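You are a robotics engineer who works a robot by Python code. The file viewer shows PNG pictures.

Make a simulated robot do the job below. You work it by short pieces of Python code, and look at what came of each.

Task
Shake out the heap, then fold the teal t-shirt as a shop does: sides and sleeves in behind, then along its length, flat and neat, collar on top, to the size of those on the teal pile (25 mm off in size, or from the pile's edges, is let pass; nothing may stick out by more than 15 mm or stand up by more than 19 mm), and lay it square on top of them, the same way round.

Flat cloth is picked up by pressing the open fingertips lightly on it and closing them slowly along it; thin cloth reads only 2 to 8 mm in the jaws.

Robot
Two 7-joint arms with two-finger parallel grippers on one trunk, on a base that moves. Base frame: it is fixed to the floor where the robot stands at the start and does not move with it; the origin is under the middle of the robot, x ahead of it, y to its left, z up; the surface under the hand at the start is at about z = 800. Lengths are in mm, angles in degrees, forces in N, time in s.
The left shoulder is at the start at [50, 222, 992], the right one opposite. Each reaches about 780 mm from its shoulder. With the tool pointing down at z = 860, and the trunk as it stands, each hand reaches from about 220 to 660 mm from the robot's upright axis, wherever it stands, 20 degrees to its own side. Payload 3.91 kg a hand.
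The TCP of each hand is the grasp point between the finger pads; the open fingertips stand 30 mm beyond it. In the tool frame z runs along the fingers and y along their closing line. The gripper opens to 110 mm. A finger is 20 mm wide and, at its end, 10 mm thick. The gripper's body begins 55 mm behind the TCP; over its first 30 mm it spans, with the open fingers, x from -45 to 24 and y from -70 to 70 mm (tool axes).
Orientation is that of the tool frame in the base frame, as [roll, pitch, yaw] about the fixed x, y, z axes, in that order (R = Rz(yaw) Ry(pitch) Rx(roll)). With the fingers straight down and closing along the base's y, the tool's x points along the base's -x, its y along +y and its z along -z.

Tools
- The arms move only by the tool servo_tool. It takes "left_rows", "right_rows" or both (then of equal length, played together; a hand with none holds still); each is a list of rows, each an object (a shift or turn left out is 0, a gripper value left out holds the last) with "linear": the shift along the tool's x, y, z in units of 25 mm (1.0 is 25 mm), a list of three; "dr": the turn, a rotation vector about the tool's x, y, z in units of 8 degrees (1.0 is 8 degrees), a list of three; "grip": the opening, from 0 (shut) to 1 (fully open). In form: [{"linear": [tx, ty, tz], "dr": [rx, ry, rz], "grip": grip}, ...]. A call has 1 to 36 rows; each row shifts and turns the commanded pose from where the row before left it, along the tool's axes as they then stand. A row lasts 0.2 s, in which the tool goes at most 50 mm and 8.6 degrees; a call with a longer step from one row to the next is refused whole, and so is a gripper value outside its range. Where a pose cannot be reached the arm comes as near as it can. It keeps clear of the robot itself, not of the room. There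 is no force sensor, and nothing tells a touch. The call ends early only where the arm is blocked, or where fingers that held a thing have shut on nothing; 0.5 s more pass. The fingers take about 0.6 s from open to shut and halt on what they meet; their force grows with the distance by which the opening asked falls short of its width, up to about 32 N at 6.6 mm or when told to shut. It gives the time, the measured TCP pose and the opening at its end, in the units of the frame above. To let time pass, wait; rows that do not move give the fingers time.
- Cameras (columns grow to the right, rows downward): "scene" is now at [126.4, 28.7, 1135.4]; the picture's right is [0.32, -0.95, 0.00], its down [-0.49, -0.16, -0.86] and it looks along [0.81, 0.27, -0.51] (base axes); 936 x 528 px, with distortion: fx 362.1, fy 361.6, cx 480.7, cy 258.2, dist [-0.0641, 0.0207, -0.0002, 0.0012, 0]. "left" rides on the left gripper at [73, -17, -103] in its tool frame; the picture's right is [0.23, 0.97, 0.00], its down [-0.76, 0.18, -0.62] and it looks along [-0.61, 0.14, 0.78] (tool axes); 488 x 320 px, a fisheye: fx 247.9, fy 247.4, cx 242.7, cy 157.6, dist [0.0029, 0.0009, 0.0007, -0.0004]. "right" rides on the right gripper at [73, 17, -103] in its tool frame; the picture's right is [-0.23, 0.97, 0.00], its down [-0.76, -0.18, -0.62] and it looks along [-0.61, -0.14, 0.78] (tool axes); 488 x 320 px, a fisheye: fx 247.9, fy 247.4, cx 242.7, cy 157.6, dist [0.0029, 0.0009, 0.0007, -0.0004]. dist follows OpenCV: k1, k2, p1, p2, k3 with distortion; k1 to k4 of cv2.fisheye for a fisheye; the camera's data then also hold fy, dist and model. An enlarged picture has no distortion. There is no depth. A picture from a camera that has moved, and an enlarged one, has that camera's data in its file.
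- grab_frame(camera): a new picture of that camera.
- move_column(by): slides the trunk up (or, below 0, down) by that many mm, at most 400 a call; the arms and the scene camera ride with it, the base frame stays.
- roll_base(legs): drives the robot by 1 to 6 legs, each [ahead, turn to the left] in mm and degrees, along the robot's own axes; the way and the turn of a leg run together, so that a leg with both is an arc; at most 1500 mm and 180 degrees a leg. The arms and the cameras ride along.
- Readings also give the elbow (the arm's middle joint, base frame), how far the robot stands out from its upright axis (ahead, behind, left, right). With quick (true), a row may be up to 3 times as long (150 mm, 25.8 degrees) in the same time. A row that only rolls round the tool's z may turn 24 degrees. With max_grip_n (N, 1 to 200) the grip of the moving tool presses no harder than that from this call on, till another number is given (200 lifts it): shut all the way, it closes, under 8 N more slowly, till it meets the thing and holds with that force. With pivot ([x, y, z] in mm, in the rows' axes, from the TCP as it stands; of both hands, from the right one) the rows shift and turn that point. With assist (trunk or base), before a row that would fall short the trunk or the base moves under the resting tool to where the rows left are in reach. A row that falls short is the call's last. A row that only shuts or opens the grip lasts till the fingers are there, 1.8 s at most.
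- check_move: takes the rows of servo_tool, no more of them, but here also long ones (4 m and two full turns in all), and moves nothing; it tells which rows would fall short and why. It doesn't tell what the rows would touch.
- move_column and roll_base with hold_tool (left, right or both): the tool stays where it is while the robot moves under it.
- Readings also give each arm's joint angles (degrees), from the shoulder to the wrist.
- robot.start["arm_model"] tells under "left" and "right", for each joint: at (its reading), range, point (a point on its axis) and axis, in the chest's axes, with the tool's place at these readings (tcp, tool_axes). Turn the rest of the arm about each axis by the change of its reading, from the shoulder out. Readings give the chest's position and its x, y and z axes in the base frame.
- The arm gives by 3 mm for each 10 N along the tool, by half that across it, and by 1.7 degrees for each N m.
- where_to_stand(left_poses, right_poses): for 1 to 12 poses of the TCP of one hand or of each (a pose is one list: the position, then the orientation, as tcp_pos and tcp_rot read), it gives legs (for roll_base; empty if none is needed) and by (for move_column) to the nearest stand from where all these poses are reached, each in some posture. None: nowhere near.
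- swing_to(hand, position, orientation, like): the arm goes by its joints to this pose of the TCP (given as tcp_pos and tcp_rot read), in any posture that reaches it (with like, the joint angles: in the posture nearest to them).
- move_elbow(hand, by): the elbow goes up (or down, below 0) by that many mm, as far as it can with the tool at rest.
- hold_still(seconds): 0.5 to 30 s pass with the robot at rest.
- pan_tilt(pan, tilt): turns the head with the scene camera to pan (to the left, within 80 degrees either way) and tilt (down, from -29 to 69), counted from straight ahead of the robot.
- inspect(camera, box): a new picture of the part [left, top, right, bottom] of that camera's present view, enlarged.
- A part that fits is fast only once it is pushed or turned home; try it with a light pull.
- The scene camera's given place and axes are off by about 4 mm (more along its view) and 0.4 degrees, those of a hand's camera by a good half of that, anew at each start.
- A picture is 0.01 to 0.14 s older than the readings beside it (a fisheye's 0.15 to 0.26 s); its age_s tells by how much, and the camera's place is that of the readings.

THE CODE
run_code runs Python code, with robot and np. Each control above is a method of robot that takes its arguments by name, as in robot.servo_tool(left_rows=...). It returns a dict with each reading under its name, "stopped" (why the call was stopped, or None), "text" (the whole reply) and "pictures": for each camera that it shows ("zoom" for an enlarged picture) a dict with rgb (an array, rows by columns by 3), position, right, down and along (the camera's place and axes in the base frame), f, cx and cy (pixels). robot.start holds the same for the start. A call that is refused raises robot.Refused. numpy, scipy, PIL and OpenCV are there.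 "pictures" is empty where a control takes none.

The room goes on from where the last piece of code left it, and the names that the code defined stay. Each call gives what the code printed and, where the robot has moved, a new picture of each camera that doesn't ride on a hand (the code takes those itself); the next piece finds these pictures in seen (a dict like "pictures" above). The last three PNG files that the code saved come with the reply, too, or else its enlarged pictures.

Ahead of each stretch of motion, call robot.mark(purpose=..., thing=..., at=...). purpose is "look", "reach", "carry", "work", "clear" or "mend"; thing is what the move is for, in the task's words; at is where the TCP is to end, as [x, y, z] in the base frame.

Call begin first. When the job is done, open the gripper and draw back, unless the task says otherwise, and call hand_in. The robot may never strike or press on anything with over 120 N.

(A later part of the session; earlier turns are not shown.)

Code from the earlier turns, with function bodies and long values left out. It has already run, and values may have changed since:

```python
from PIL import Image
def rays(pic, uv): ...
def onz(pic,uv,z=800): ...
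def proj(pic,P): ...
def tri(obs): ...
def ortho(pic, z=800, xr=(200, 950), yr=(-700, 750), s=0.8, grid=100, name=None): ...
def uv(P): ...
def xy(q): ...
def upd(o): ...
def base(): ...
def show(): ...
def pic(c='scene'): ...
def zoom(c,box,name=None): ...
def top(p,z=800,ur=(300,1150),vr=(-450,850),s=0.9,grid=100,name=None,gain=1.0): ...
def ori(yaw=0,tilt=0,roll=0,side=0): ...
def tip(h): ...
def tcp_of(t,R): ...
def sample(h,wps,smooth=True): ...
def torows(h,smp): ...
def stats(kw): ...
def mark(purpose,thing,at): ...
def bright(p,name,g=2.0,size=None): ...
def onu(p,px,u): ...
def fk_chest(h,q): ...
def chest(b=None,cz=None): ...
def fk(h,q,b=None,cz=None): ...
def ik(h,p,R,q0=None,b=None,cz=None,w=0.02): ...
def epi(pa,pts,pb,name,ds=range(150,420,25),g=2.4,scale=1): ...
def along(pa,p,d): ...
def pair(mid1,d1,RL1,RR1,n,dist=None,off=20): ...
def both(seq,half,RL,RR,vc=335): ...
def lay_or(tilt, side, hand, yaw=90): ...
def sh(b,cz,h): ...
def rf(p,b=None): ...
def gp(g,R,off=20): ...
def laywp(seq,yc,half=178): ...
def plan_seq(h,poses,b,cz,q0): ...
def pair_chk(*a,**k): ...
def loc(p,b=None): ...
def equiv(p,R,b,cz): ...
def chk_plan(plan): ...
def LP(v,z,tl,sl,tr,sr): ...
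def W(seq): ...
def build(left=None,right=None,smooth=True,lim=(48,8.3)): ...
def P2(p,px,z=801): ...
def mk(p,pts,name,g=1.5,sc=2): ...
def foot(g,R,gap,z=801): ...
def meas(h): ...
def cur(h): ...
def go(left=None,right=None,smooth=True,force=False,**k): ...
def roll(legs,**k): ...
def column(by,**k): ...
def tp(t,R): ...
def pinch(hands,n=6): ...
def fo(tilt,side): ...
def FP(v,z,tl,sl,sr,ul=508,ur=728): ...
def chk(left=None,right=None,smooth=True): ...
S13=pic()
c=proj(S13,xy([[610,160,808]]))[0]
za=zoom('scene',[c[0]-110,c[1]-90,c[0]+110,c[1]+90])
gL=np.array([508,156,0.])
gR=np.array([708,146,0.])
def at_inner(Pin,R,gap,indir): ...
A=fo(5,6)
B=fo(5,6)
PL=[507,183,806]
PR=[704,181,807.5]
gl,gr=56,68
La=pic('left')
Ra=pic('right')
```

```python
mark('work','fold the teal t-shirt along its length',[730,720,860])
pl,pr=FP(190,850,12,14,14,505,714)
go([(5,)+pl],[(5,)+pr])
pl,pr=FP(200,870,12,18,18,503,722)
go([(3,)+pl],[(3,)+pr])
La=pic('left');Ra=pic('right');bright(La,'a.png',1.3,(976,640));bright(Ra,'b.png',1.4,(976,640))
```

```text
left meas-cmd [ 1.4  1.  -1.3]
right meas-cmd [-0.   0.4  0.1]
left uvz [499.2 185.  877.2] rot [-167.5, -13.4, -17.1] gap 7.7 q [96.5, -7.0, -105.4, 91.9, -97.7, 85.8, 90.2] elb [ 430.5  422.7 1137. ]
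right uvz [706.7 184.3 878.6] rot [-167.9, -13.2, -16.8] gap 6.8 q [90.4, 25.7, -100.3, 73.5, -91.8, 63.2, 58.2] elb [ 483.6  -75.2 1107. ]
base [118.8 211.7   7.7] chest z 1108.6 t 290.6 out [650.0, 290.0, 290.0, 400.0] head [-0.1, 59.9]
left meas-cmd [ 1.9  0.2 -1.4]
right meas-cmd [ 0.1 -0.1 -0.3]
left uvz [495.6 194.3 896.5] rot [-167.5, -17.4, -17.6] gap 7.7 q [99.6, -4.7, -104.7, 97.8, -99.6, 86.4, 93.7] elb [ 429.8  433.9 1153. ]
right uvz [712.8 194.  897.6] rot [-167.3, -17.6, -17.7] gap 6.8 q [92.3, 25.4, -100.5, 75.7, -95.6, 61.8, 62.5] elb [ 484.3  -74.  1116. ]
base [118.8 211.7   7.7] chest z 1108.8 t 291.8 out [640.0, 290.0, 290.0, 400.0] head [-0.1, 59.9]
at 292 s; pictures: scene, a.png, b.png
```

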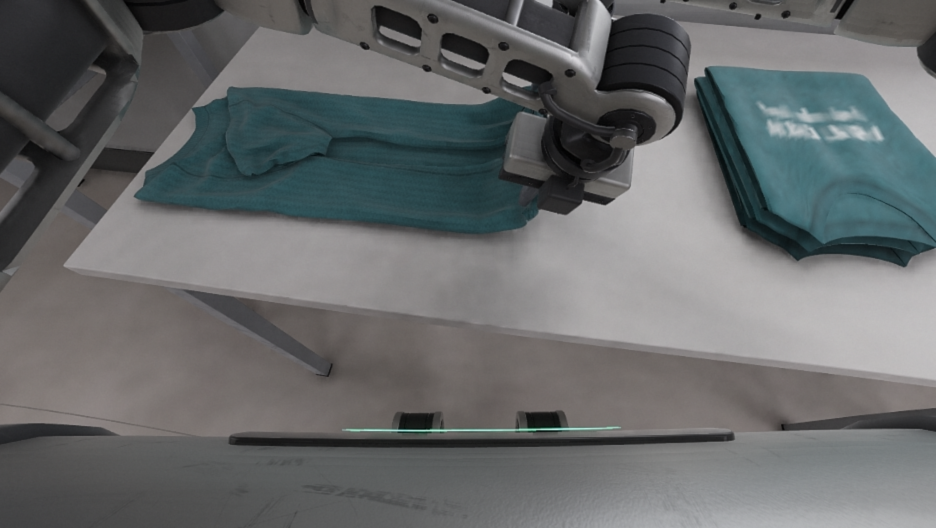

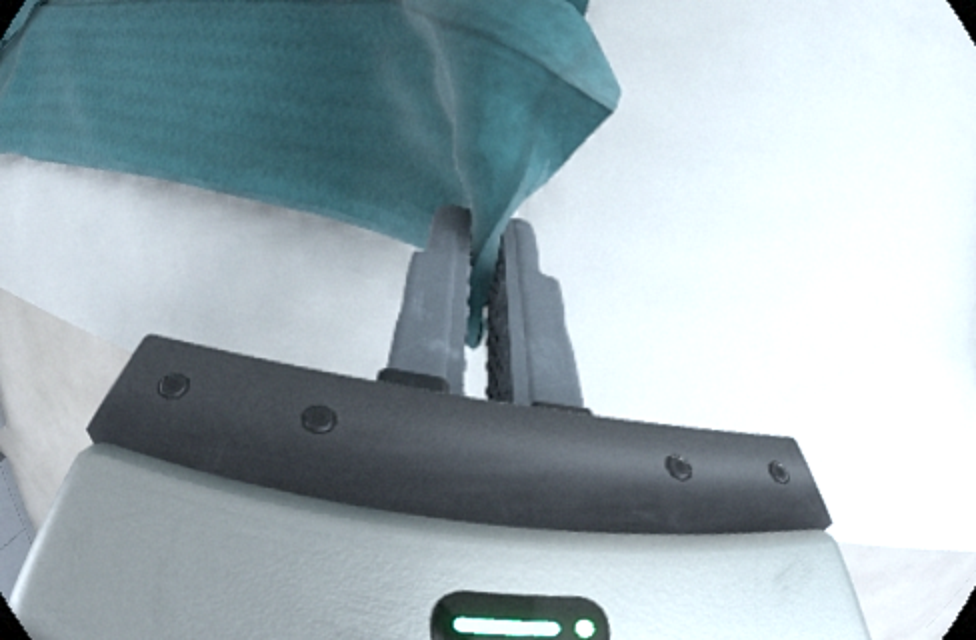

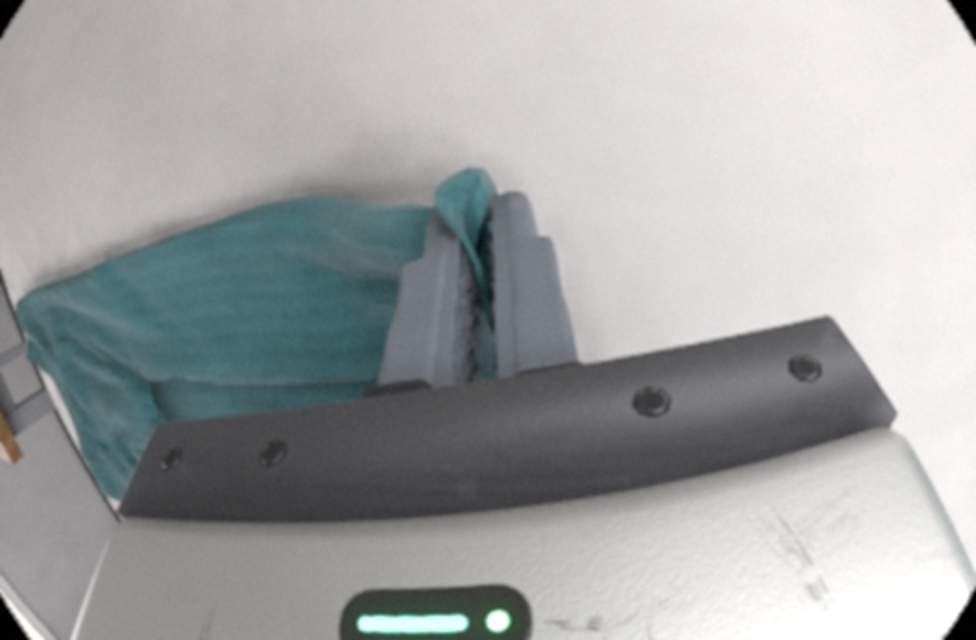

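```python
def WF(seq):
    wl=[];wr=[]
    for s in seq:
        pl,pr=FP(*s[1:]);wl.append((s[0],)+pl);wr.append((s[0],)+pr)
    return wl,wr
go(*WF([(3,245,935,8,25,25,504,726),(4,325,1005,0,33,33,505,728)]))
roll([[10,34]],hold_tool='both')
go(*WF([(3,400,1040,0,36,36,505,728),(3,470,1048,0,40,40,505,729),(3,540,1035,-3,42,42,505,729)]))
upd(robot.pan_tilt(pan=-15,tilt=48))
La=pic('left');Ra=pic('right');bright(La,'a.png',1.3,(976,640));bright(Ra,'b.png',1.4,(976,640))
```

```text
left meas-cmd [ 2.4 -0.6 -0.8]
right meas-cmd [-1.1  0.8 -0.1]
left uvz [ 491.1  324.4 1029.4] rot [180.0, -32.9, -14.1] gap 7.3 q [113.2, 32.1, -95.1, 129.1, -103.1, 83.0, 91.1] elb [ 354.7  611.  1214. ]
right uvz [ 710.6  325.8 1030.1] rot [-179.9, -32.7, -14.2] gap 6.8 q [105.4, -2.8, -100.5, 57.1, -101.5, 76.7, 70.2] elb [ 474.    70.8 1188. ]
base [118.8 211.7   7.7] chest z 1112.4 t 293.8 out [630.0, 290.0, 420.0, 290.0] head [-0.1, 59.9]
left uvz [ 490.2  325.8 1029.7] rot [-179.8, -32.9, -14.0] gap 7.3 q [109.6, -2.7, -90.2, 104.0, -102.3, 71.4, 70.6] elb [ 243.1  574.9 1212. ]
right uvz [ 710.3  327.  1030.8] rot [-179.8, -33.2, -14.1] gap 6.8 q [115.2, 52.0, -107.9, 104.0, -107.8, 89.5, 91.9] elb [ 593.3   38.7 1191. ]
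base [124.8 215.4  41.9] chest z 1112.3 t 299.5 out [540.0, 290.0, 290.0, 510.0] head [-0.1, 59.9]
left meas-cmd [-0.2 -0.6  1. ]
right meas-cmd [-1.5  0.4  1. ]
left uvz [ 484.7  540.5 1058.3] rot [176.1, -42.3, -11.5] gap 7.1 q [103.1, 32.5, -88.9, 107.2, -100.4, 58.4, 40.3] elb [ 107.2  690.4 1172. ]
right uvz [ 707.4  541.5 1058.3] rot [176.2, -41.7, -11.6] gap 6.8 q [106.6, 6.2, -105.9, 50.4, -110.2, 88.2, 83.5] elb [ 531.8  264.5 1192. ]
base [124.8 215.5  41.9] chest z 1111.9 t 302.0 out [680.0, 290.0, 420.0, 310.0] head [-0.1, 59.9]
at 303 s; pictures: scene, a.png, b.png
```

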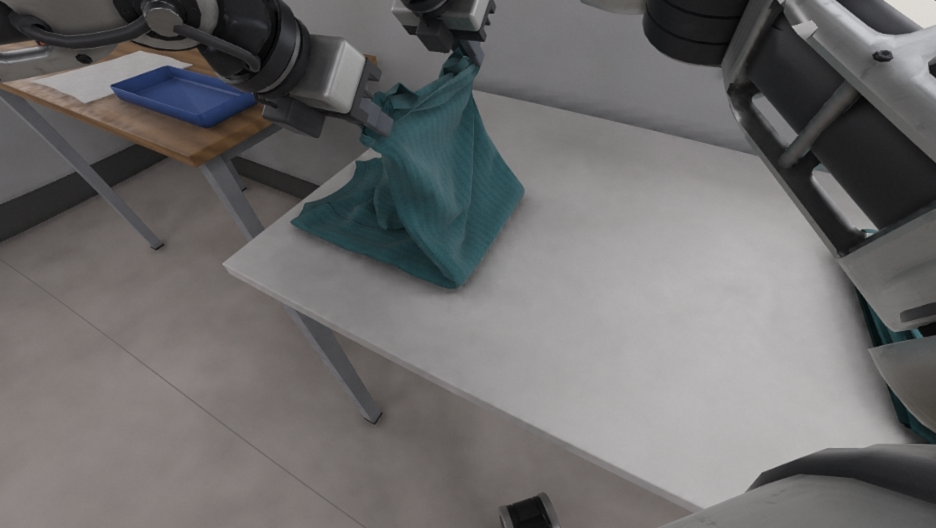

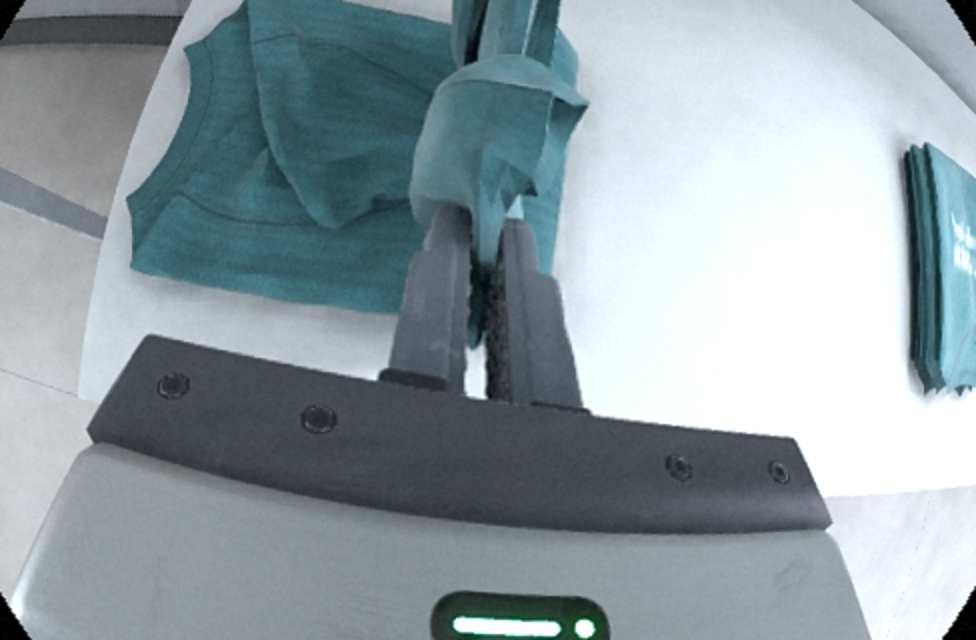

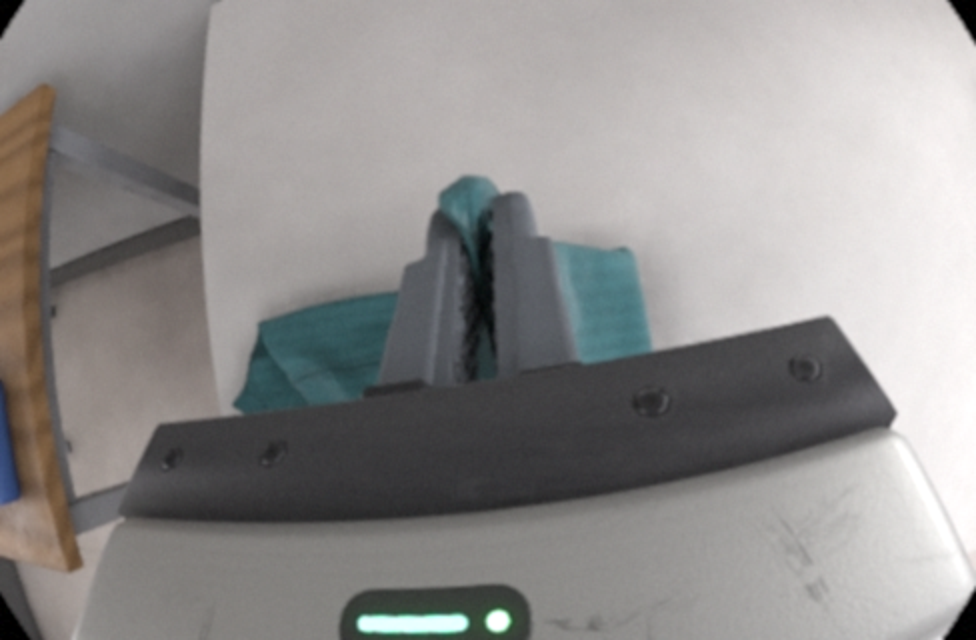

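```python
S14=pic();top(S14,z=808,ur=(430,830),vr=(300,860),s=1.8,name='c.png',gain=1.6)
za=zoom('scene',[280,40,560,310]);bright(za,'a.png',2.0)
zb=zoom('scene',[345,40,505,160]);bright(zb,'b.png',2.2)
```

```text
at 303 s; pictures: c.png, a.png, b.png
```

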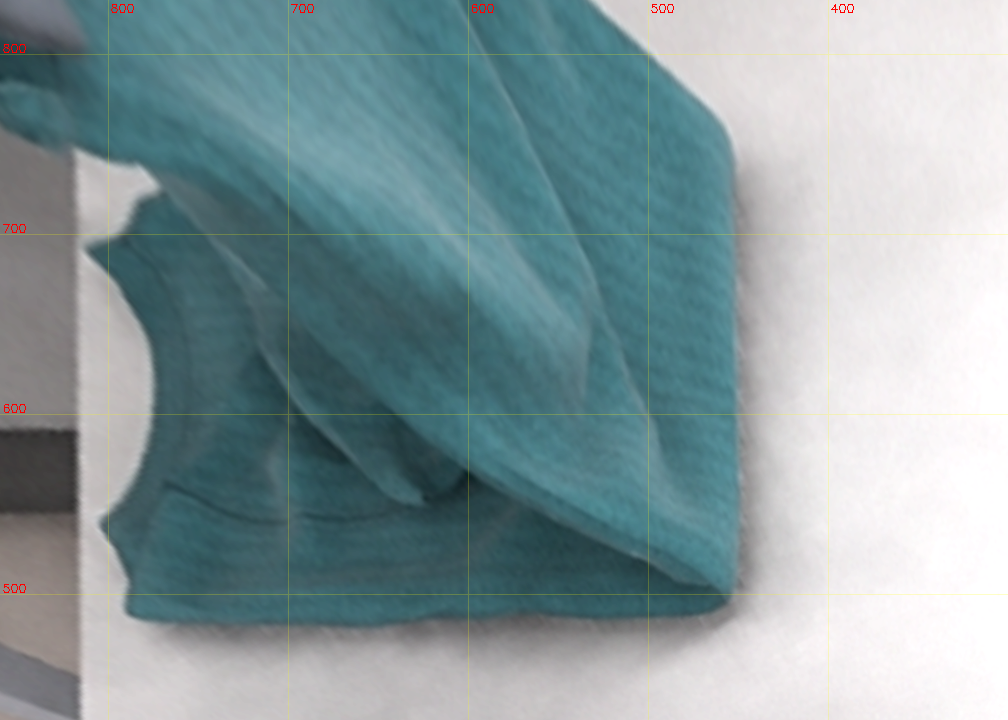

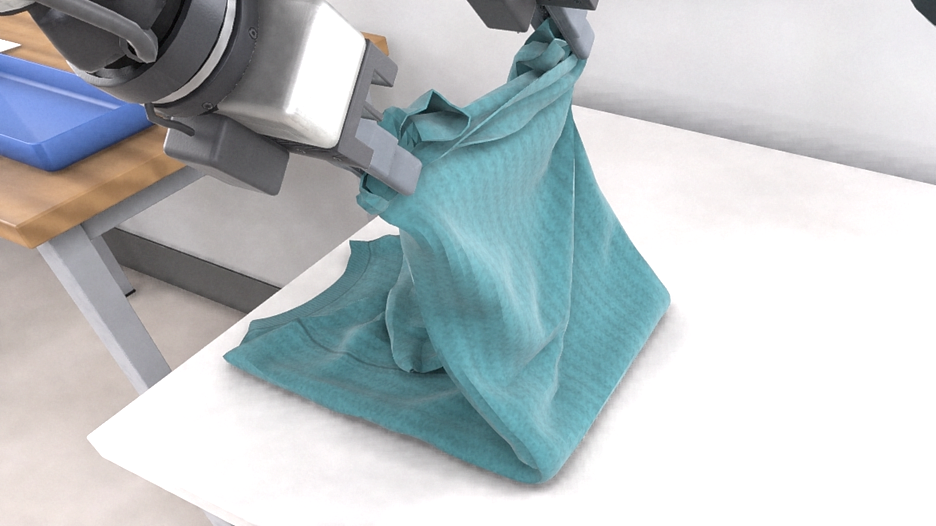

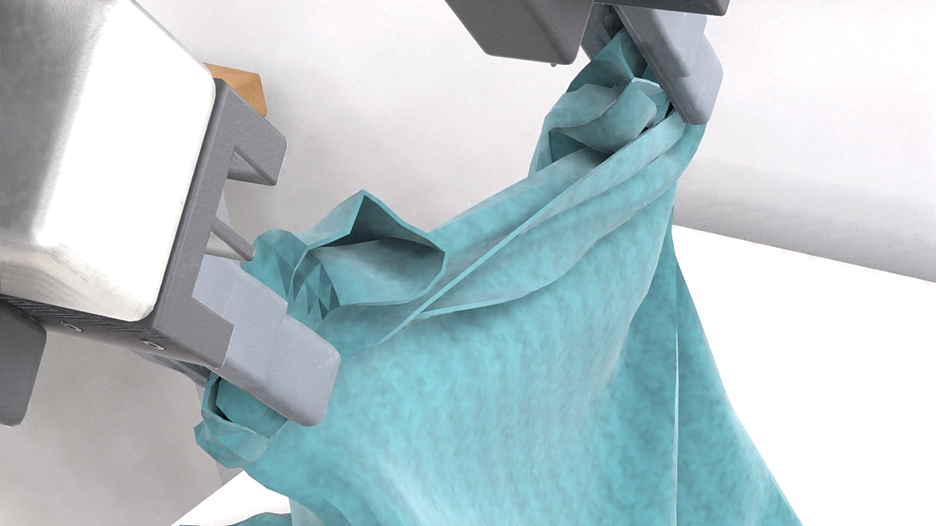

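```python
roll([[0,20],[100,8]],hold_tool='both')
go(*WF([(3,620,992,-10,35,35,505,730),(3,688,915,-18,30,30,505,732),(3,722,850,-22,27,27,505,733)]))
upd(robot.pan_tilt(pan=-30,tilt=45))
S14=pic();top(S14,z=812,ur=(430,830),vr=(350,860),s=1.8,name='c.png',gain=1.6)
La=pic('left');Ra=pic('right');bright(La,'a.png',1.3,(976,640));bright(Ra,'b.png',1.4,(976,640))
```

```text
left uvz [ 485.1  539.6 1057.5] rot [176.0, -42.2, -11.0] gap 7.1 q [104.1, -2.8, -85.6, 99.0, -99.6, 55.5, 41.6] elb [ 104.2  685.6 1186. ]
right uvz [ 707.9  540.8 1057.7] rot [176.0, -41.6, -11.1] gap 6.8 q [124.2, 69.7, -112.3, 116.0, -114.7, 111.0, 104.0] elb [ 681.9  278.2 1174. ]
base [163.5 302.8  70.1] chest z 1112.9 t 309.2 out [460.0, 290.0, 290.0, 560.0] head [-14.9, 47.9]
left meas-cmd [ 1.2 -0.2  1.4]
right meas-cmd [-1.3  0.3 -0.8]
left uvz [492.6 731.8 876.2] rot [155.6, -25.1, -2.9] gap 7.0 q [78.7, -12.9, -83.5, 33.3, -72.3, 69.7, -25.0] elb [ 150.3  662.  1059. ]
right uvz [718.1 732.3 874. ] rot [155.6, -24.5, -3.3] gap 6.8 q [86.2, 16.0, -111.0, 24.4, -102.0, 92.5, 74.3] elb [ 550.4  524.7 1086. ]
base [163.5 302.8  70.1] chest z 1112.9 t 311.8 out [670.0, 290.0, 290.0, 400.0] head [-14.9, 47.9]
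at 313 s; pictures: scene, c.png, a.png, b.png
```

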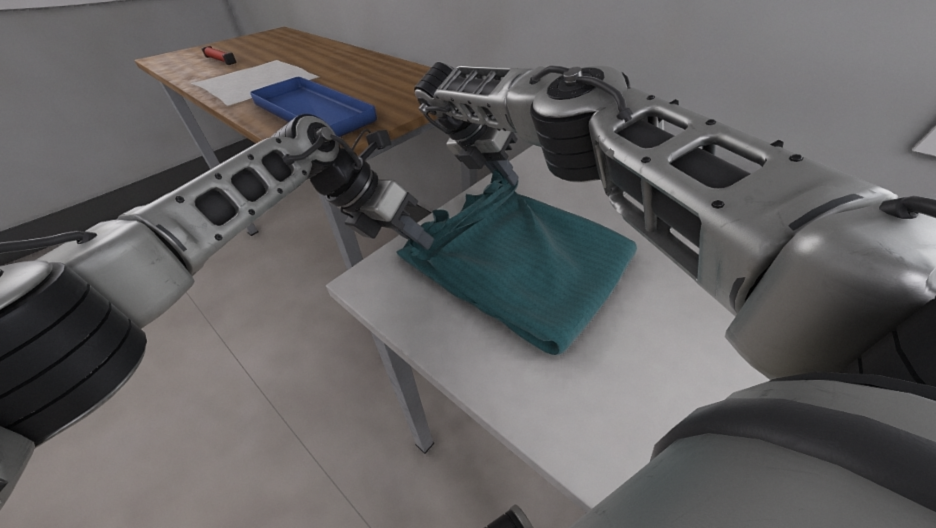

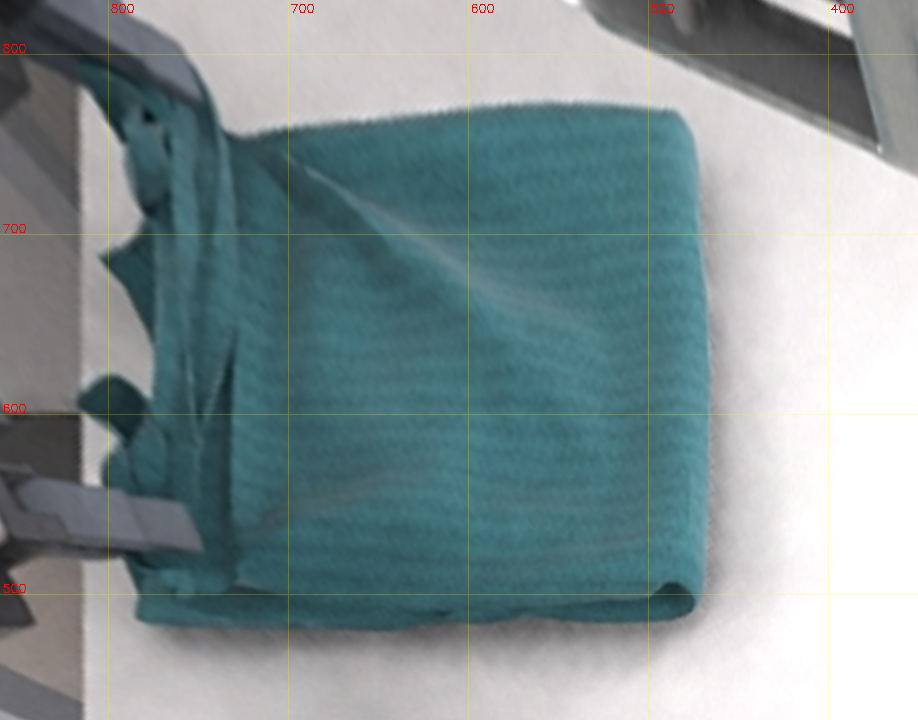

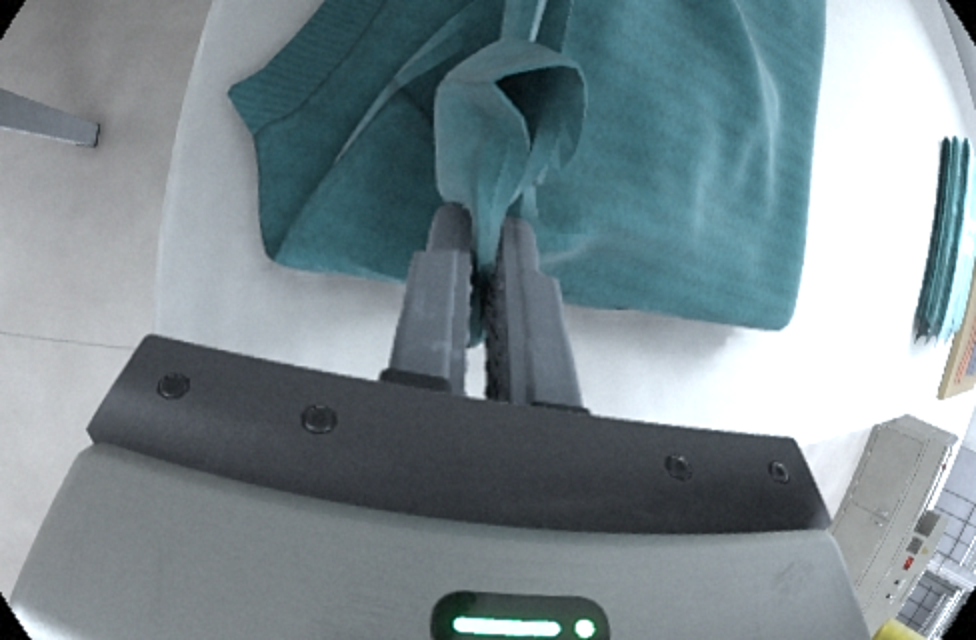

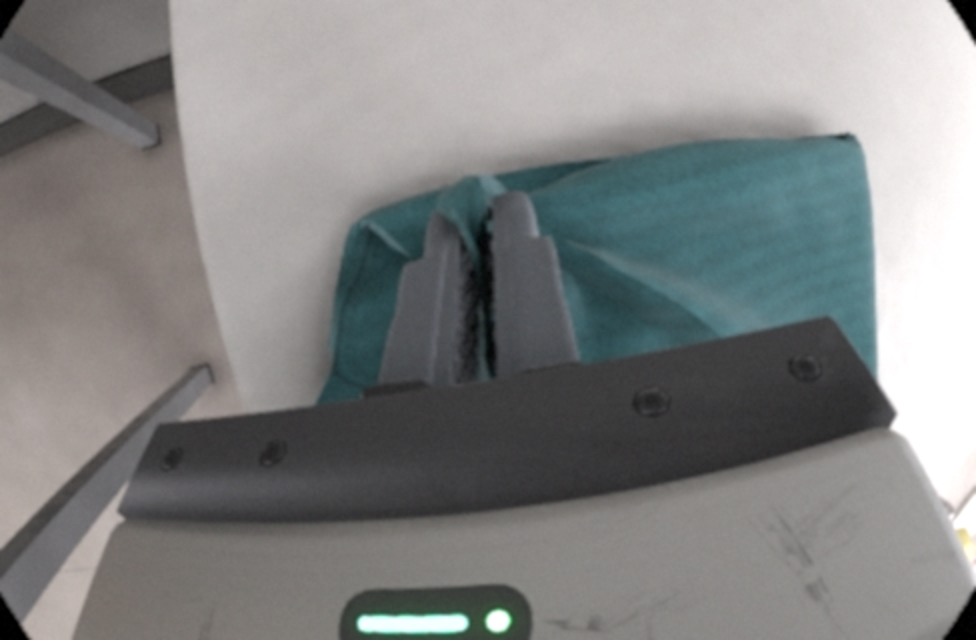

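```python
mark('clear','the hem of the teal t-shirt',[690,720,930])
pl,pr=FP(720,824,-20,27,27,504,733)
pl2,pr2=FP(738,862,-12,28,28,498,725)
pl3,pr3=FP(730,905,0,30,30,480,700)
wl=[(3,)+pl,(1,None,None,.22),(3,)+pl2+(.22,),(3,)+pl3+(.22,)]
wr=[(3,)+pr,(1,None,None,.22),(3,)+pr2+(.22,),(3,)+pr3+(.22,)]
go(wl,wr)
S14=pic();top(S14,z=815,ur=(430,830),vr=(350,860),s=1.8,name='c.png',gain=1.6)
za=zoom('scene',[370,160,650,365]);bright(za,'a.png',2.0)
La=pic('left');Ra=pic('right');Image.fromarray(np.vstack([La['rgb'],Ra['rgb']])).resize((732,960),Image.BICUBIC).save('b.png')
```

```text
left meas-cmd [-0.2  0.5 -0.2]
right meas-cmd [ 0.2 -0.3 -0.1]
left uvz [464.8 730.5 930.8] rot [180.0, -30.1, -14.1] gap 24.0 q [89.1, 2.6, -92.4, 71.5, -89.6, 57.3, -1.1] elb [  81.7  705.7 1108. ]
right uvz [685.2 729.7 930.9] rot [-179.8, -29.8, -14.0] gap 23.8 q [100.0, 37.4, -111.1, 72.3, -106.8, 85.6, 106.1] elb [ 630.4  447.8 1150. ]
base [163.5 302.9  70.1] chest z 1113.5 t 315.7 out [630.0, 290.0, 290.0, 460.0] head [-30.1, 45.1]
at 316 s; pictures: scene, c.png, a.png, b.png
```

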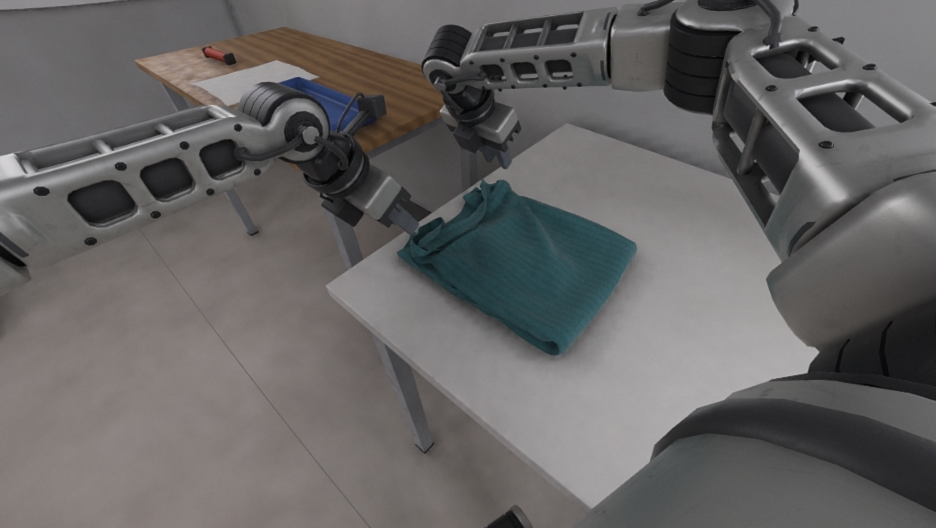

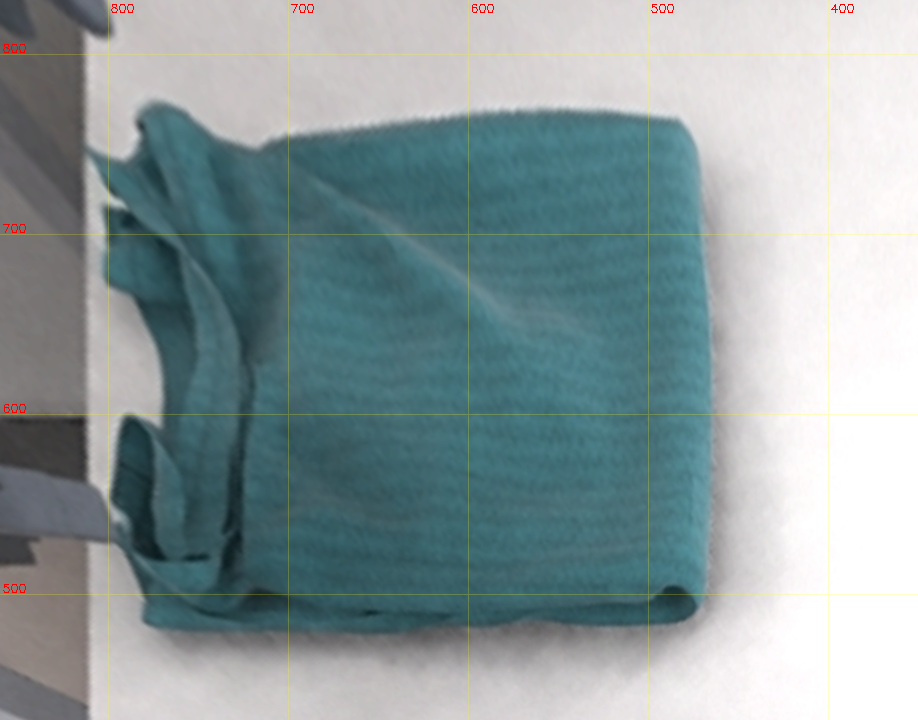

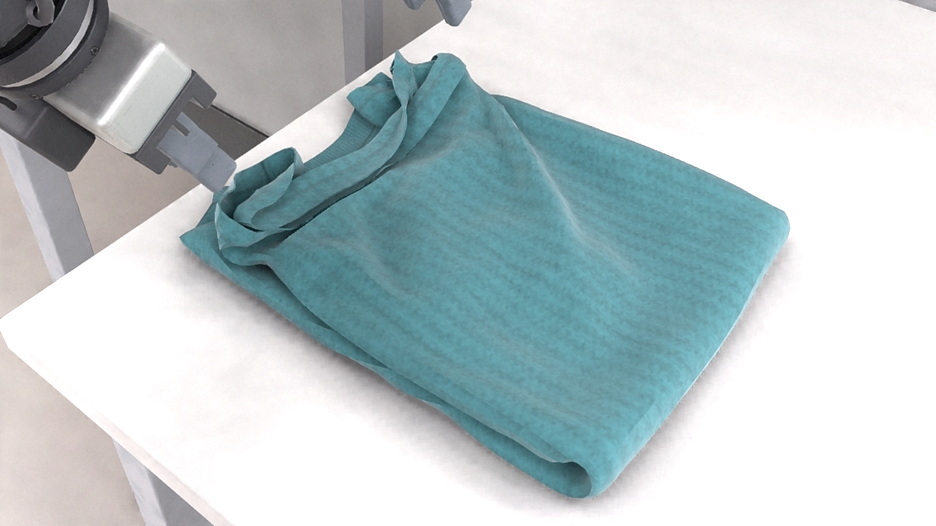

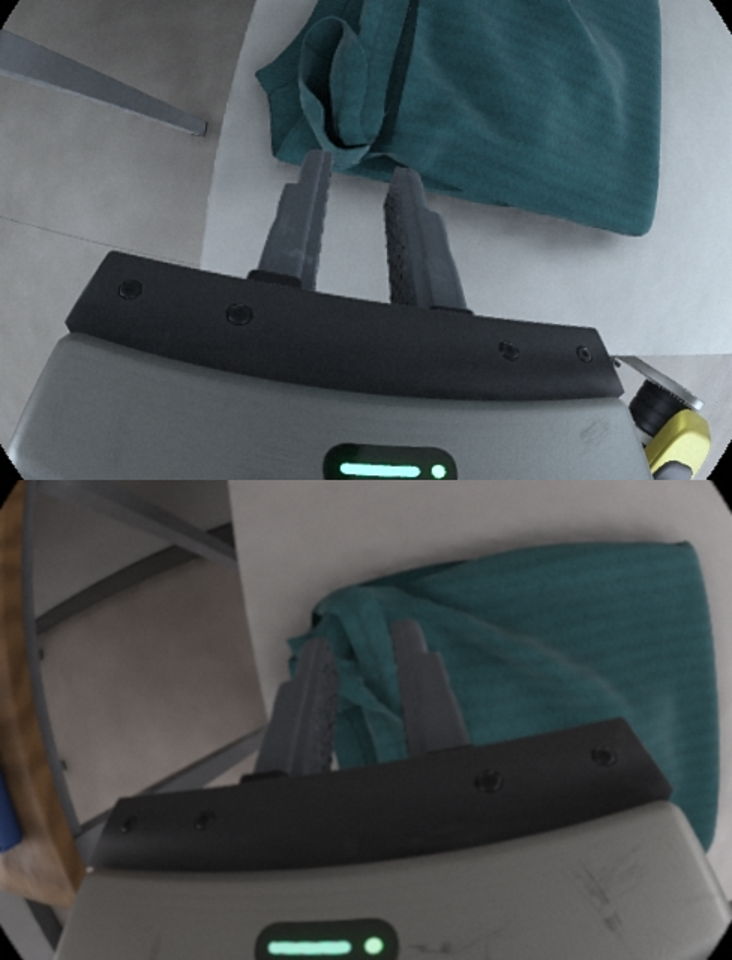

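```python
mark('reach','the collar end of the folded t-shirt',[700,730,900])
roll([[0,20],[160,0],[0,-45]])
A=fo(0,5);B=fo(0,5)
upd(robot.pan_tilt(pan=-15,tilt=52))
S15=pic();top(S15,z=815,ur=(430,830),vr=(350,860),s=1.8,name='c.png',gain=1.6)
c=proj(S15,xy([[620,745,825]]))[0];print(c)
zb=zoom('scene',[c[0]-120,c[1]-100,c[0]+120,c[1]+100]);bright(zb,'a.png',2.2)
```

```text
left uvz [617.7 721.1 931. ] rot [179.9, -30.1, -39.3] gap 24.0 q [89.1, 2.7, -92.3, 71.6, -89.4, 57.5, -1.3] elb [ 261.3  861.8 1108. ]
right uvz [817.3 627.6 930.8] rot [-179.9, -29.7, -38.9] gap 23.8 q [99.9, 37.3, -110.9, 72.1, -106.8, 85.7, 105.9] elb [ 648.5  395.7 1149. ]
base [166.8 461.2  44.6] chest z 1113.5 t 320.9 out [630.0, 290.0, 290.0, 460.0] head [-30.1, 45.1]
[475.2 204.6]
at 322 s; pictures: scene, c.png, a.png
```

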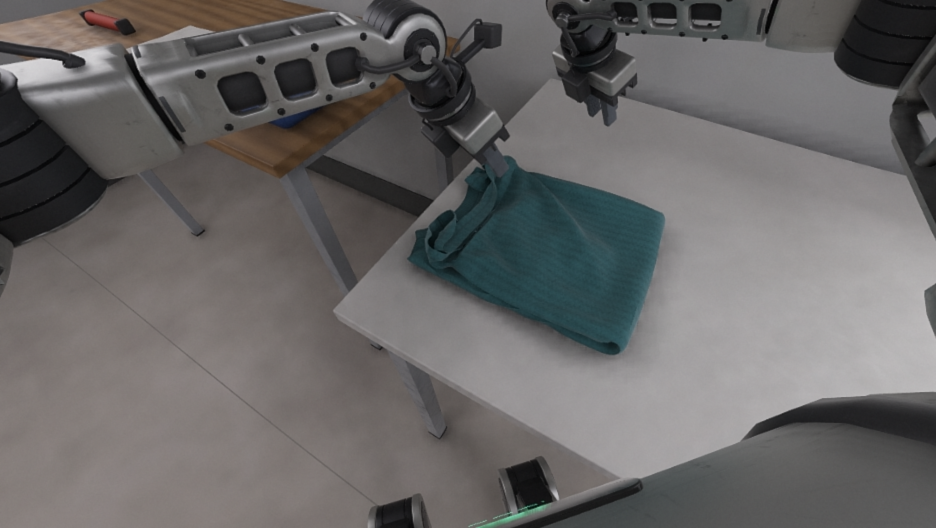

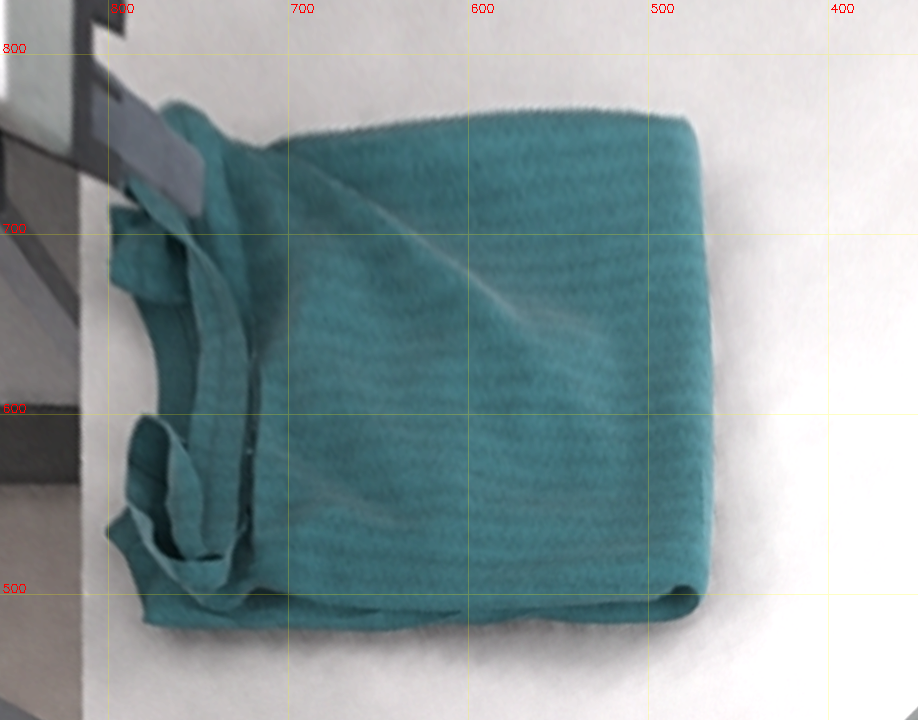

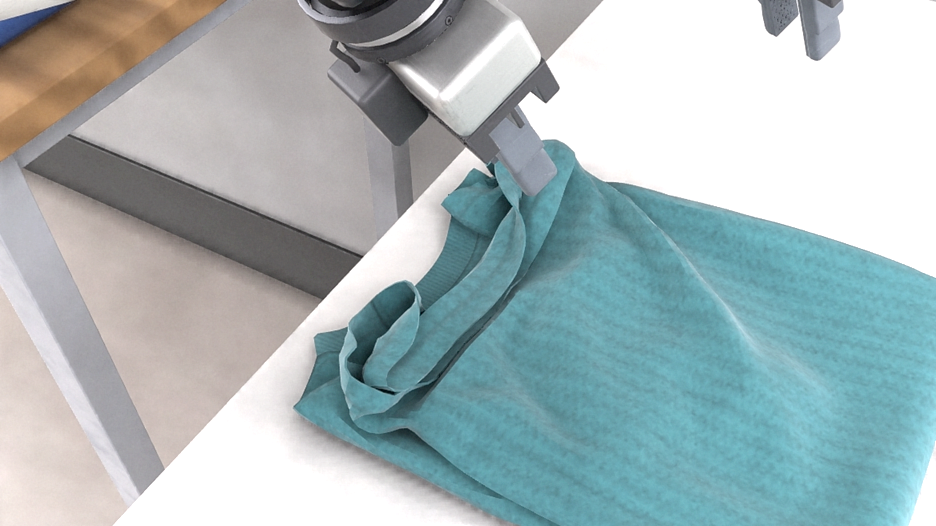

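```python
A=fo(3,4);B=fo(3,4)
def spread(P,R,d,g1=95,n=7,g0=4):
    """hold with the finger at P (its inner face), the other finger goes along d"""
    nd=-np.array(d,float)
    return [(n,at_inner(P,R,g1,nd),R,(g0/110,g1/110))]
mark('work','flatten the hem',[720,740,880])
PL=np.array([518,692,810.]);PR=np.array([720,692,811.]);nd=[0,-1,0]
go([(7,at_inner(PL+[0,0,60],A,4,nd),A,.03),(4,at_inner(PL,A,4,nd),A)],[(7,at_inner(PR+[0,0,60],B,4,nd),B,.03),(4,at_inner(PR,B,4,nd),B)])
La=pic('left');Ra=pic('right');Image.fromarray(np.vstack([La['rgb'],Ra['rgb']])).resize((732,960),Image.BICUBIC).save('b.png')
```

```text
left meas-cmd [0.1 0.2 1.1]
right meas-cmd [-0.2  0.1  1.2]
left uvz [516.  692.6 841.1] rot [-176.9, -3.9, -14.3] gap 3.6 q [89.9, -2.0, -105.9, 82.6, -93.1, 73.3, 40.9] elb [ 277.   844.1 1108. ]
right uvz [717.7 692.5 842.2] rot [-176.8, -4.0, -14.3] gap 3.7 q [86.9, 35.6, -101.2, 73.3, -92.4, 73.2, 83.6] elb [ 647.8  406.8 1096. ]
base [166.8 461.2  44.6] chest z 1113.6 t 324.8 out [600.0, 290.0, 290.0, 450.0] head [-14.9, 52.1]
at 325 s; pictures: scene, b.png
```

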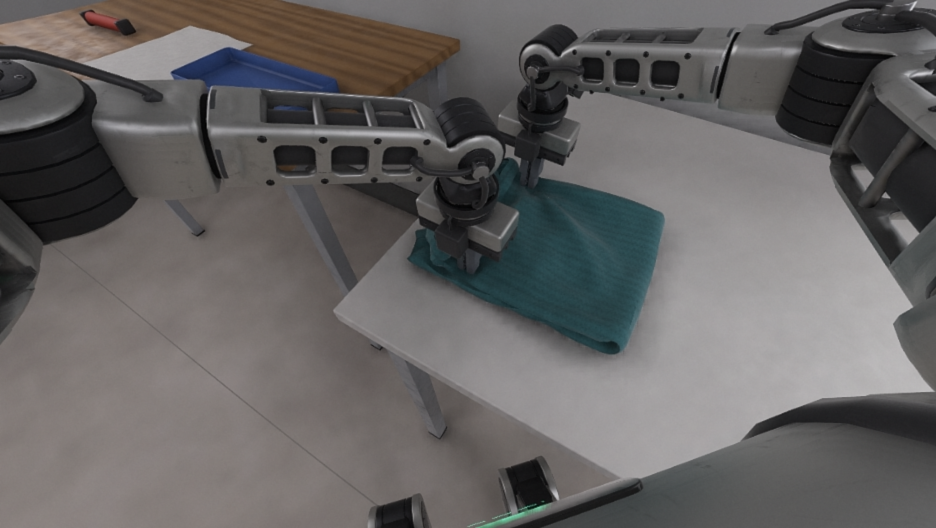

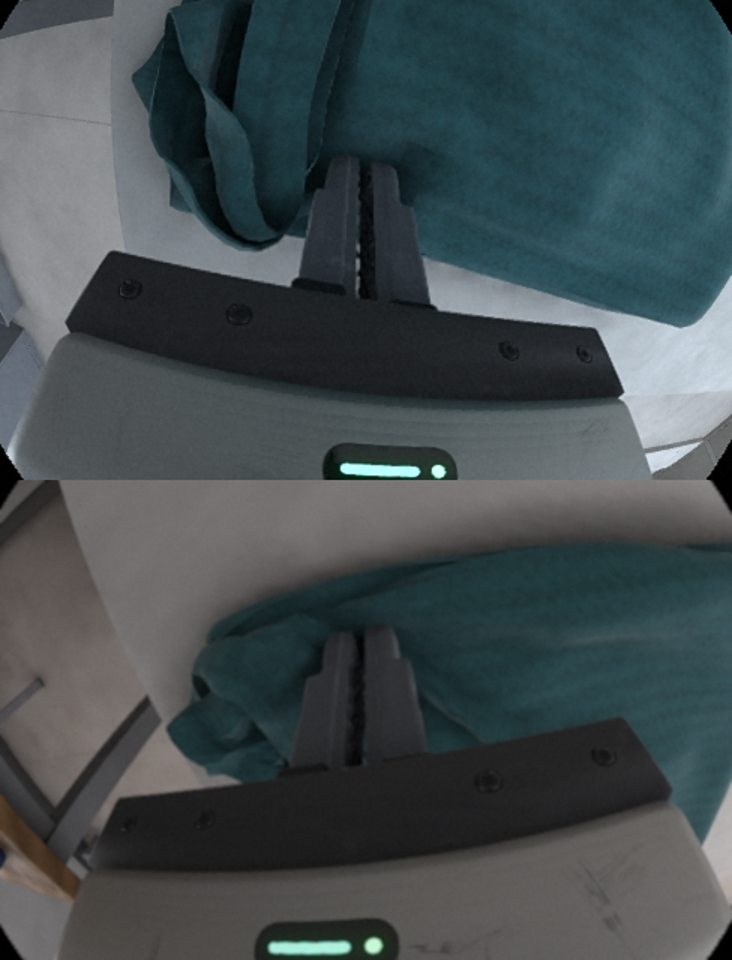

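```python
wl=spread(PL,A,[0,1,0],90)+[(3,at_inner(PL+[0,0,65],A,90,nd),A)]
wr=spread(PR,B,[0,1,0],90)+[(3,at_inner(PR+[0,0,65],B,90,nd),B)]
go(wl,wr,smooth=False)
La=pic('left');Ra=pic('right');bright(La,'a.png',1.7,(976,640));bright(Ra,'b.png',1.8,(976,640))
zb=zoom('scene',[c[0]-120,c[1]-100,c[0]+120,c[1]+100]);bright(zb,'c.png',2.2)
```

```text
left meas-cmd [-0.2  0.  -0.9]
right meas-cmd [-0.4 -0.   0.1]
left uvz [515.7 735.4 906.3] rot [-177.1, -4.3, -14.3] gap 90.1 q [96.0, 4.3, -101.1, 84.0, -87.8, 78.1, 34.5] elb [ 254.7  867.4 1143. ]
right uvz [717.5 735.3 908.3] rot [-176.9, -3.9, -14.3] gap 89.9 q [92.8, 27.8, -99.2, 63.8, -87.7, 80.4, 80.9] elb [ 636.   446.1 1126. ]
base [166.8 461.2  44.6] chest z 1115.7 t 327.4 out [640.0, 290.0, 290.0, 410.0] head [-14.9, 52.1]
at 327 s; pictures: scene, a.png, b.png, c.png
```

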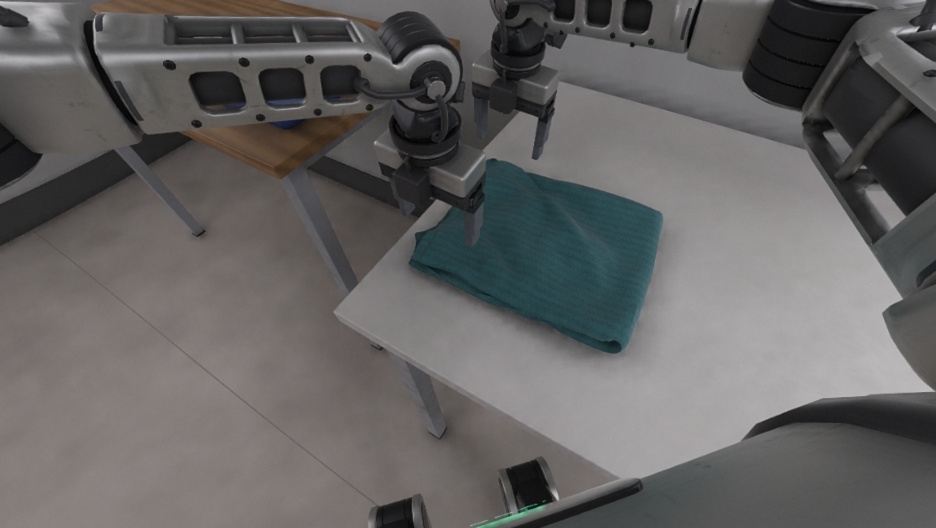

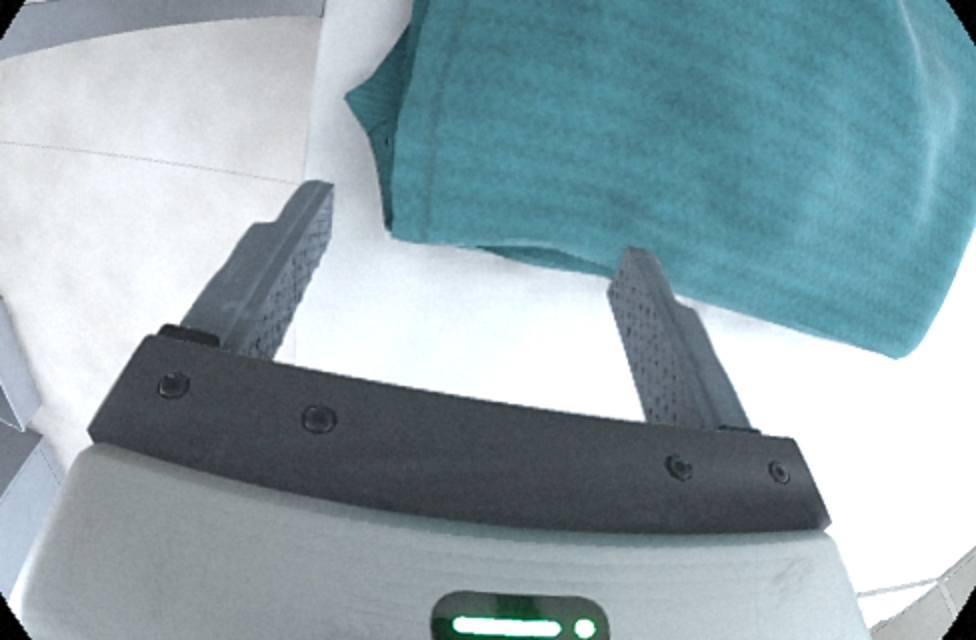

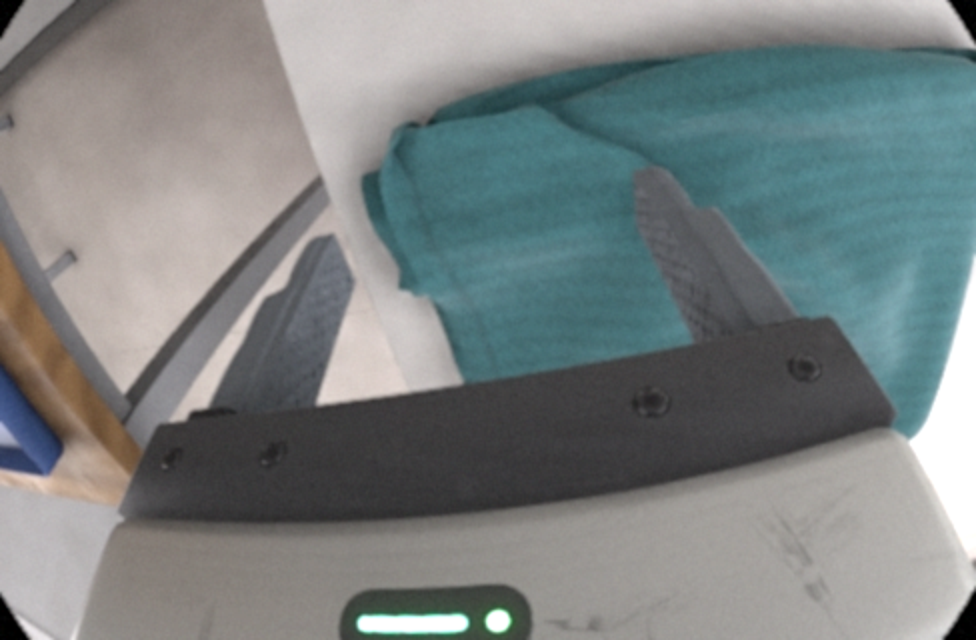

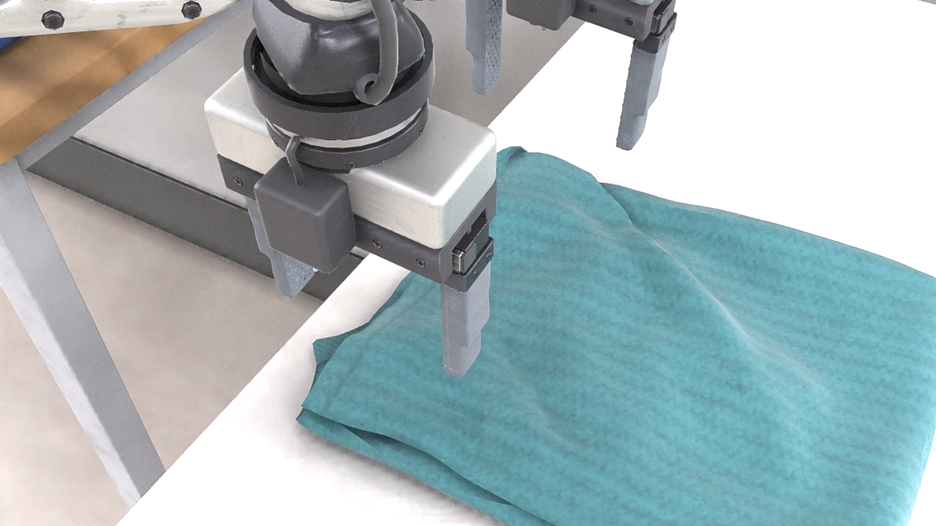

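```python
zr=zoom('right',[160,10,360,170]);bright(zr,'a.png',2.0,(976,976))
zl=zoom('left',[160,0,330,150]);bright(zl,'b.png',2.0,(976,976))
S15=pic()
a_=top(La,z=812,ur=(440,800),vr=(430,840),s=1.3,gain=1.7,grid=50);b_=top(Ra,z=812,ur=(440,800),vr=(430,840),s=1.3,gain=1.9,grid=50);c_=top(S15,z=812,ur=(440,800),vr=(430,840),s=1.3,gain=1.7,grid=50)
Image.fromarray(np.hstack([a_,b_,c_])).save('c.png')
```

```text
at 327 s; pictures: a.png, b.png, c.png
```

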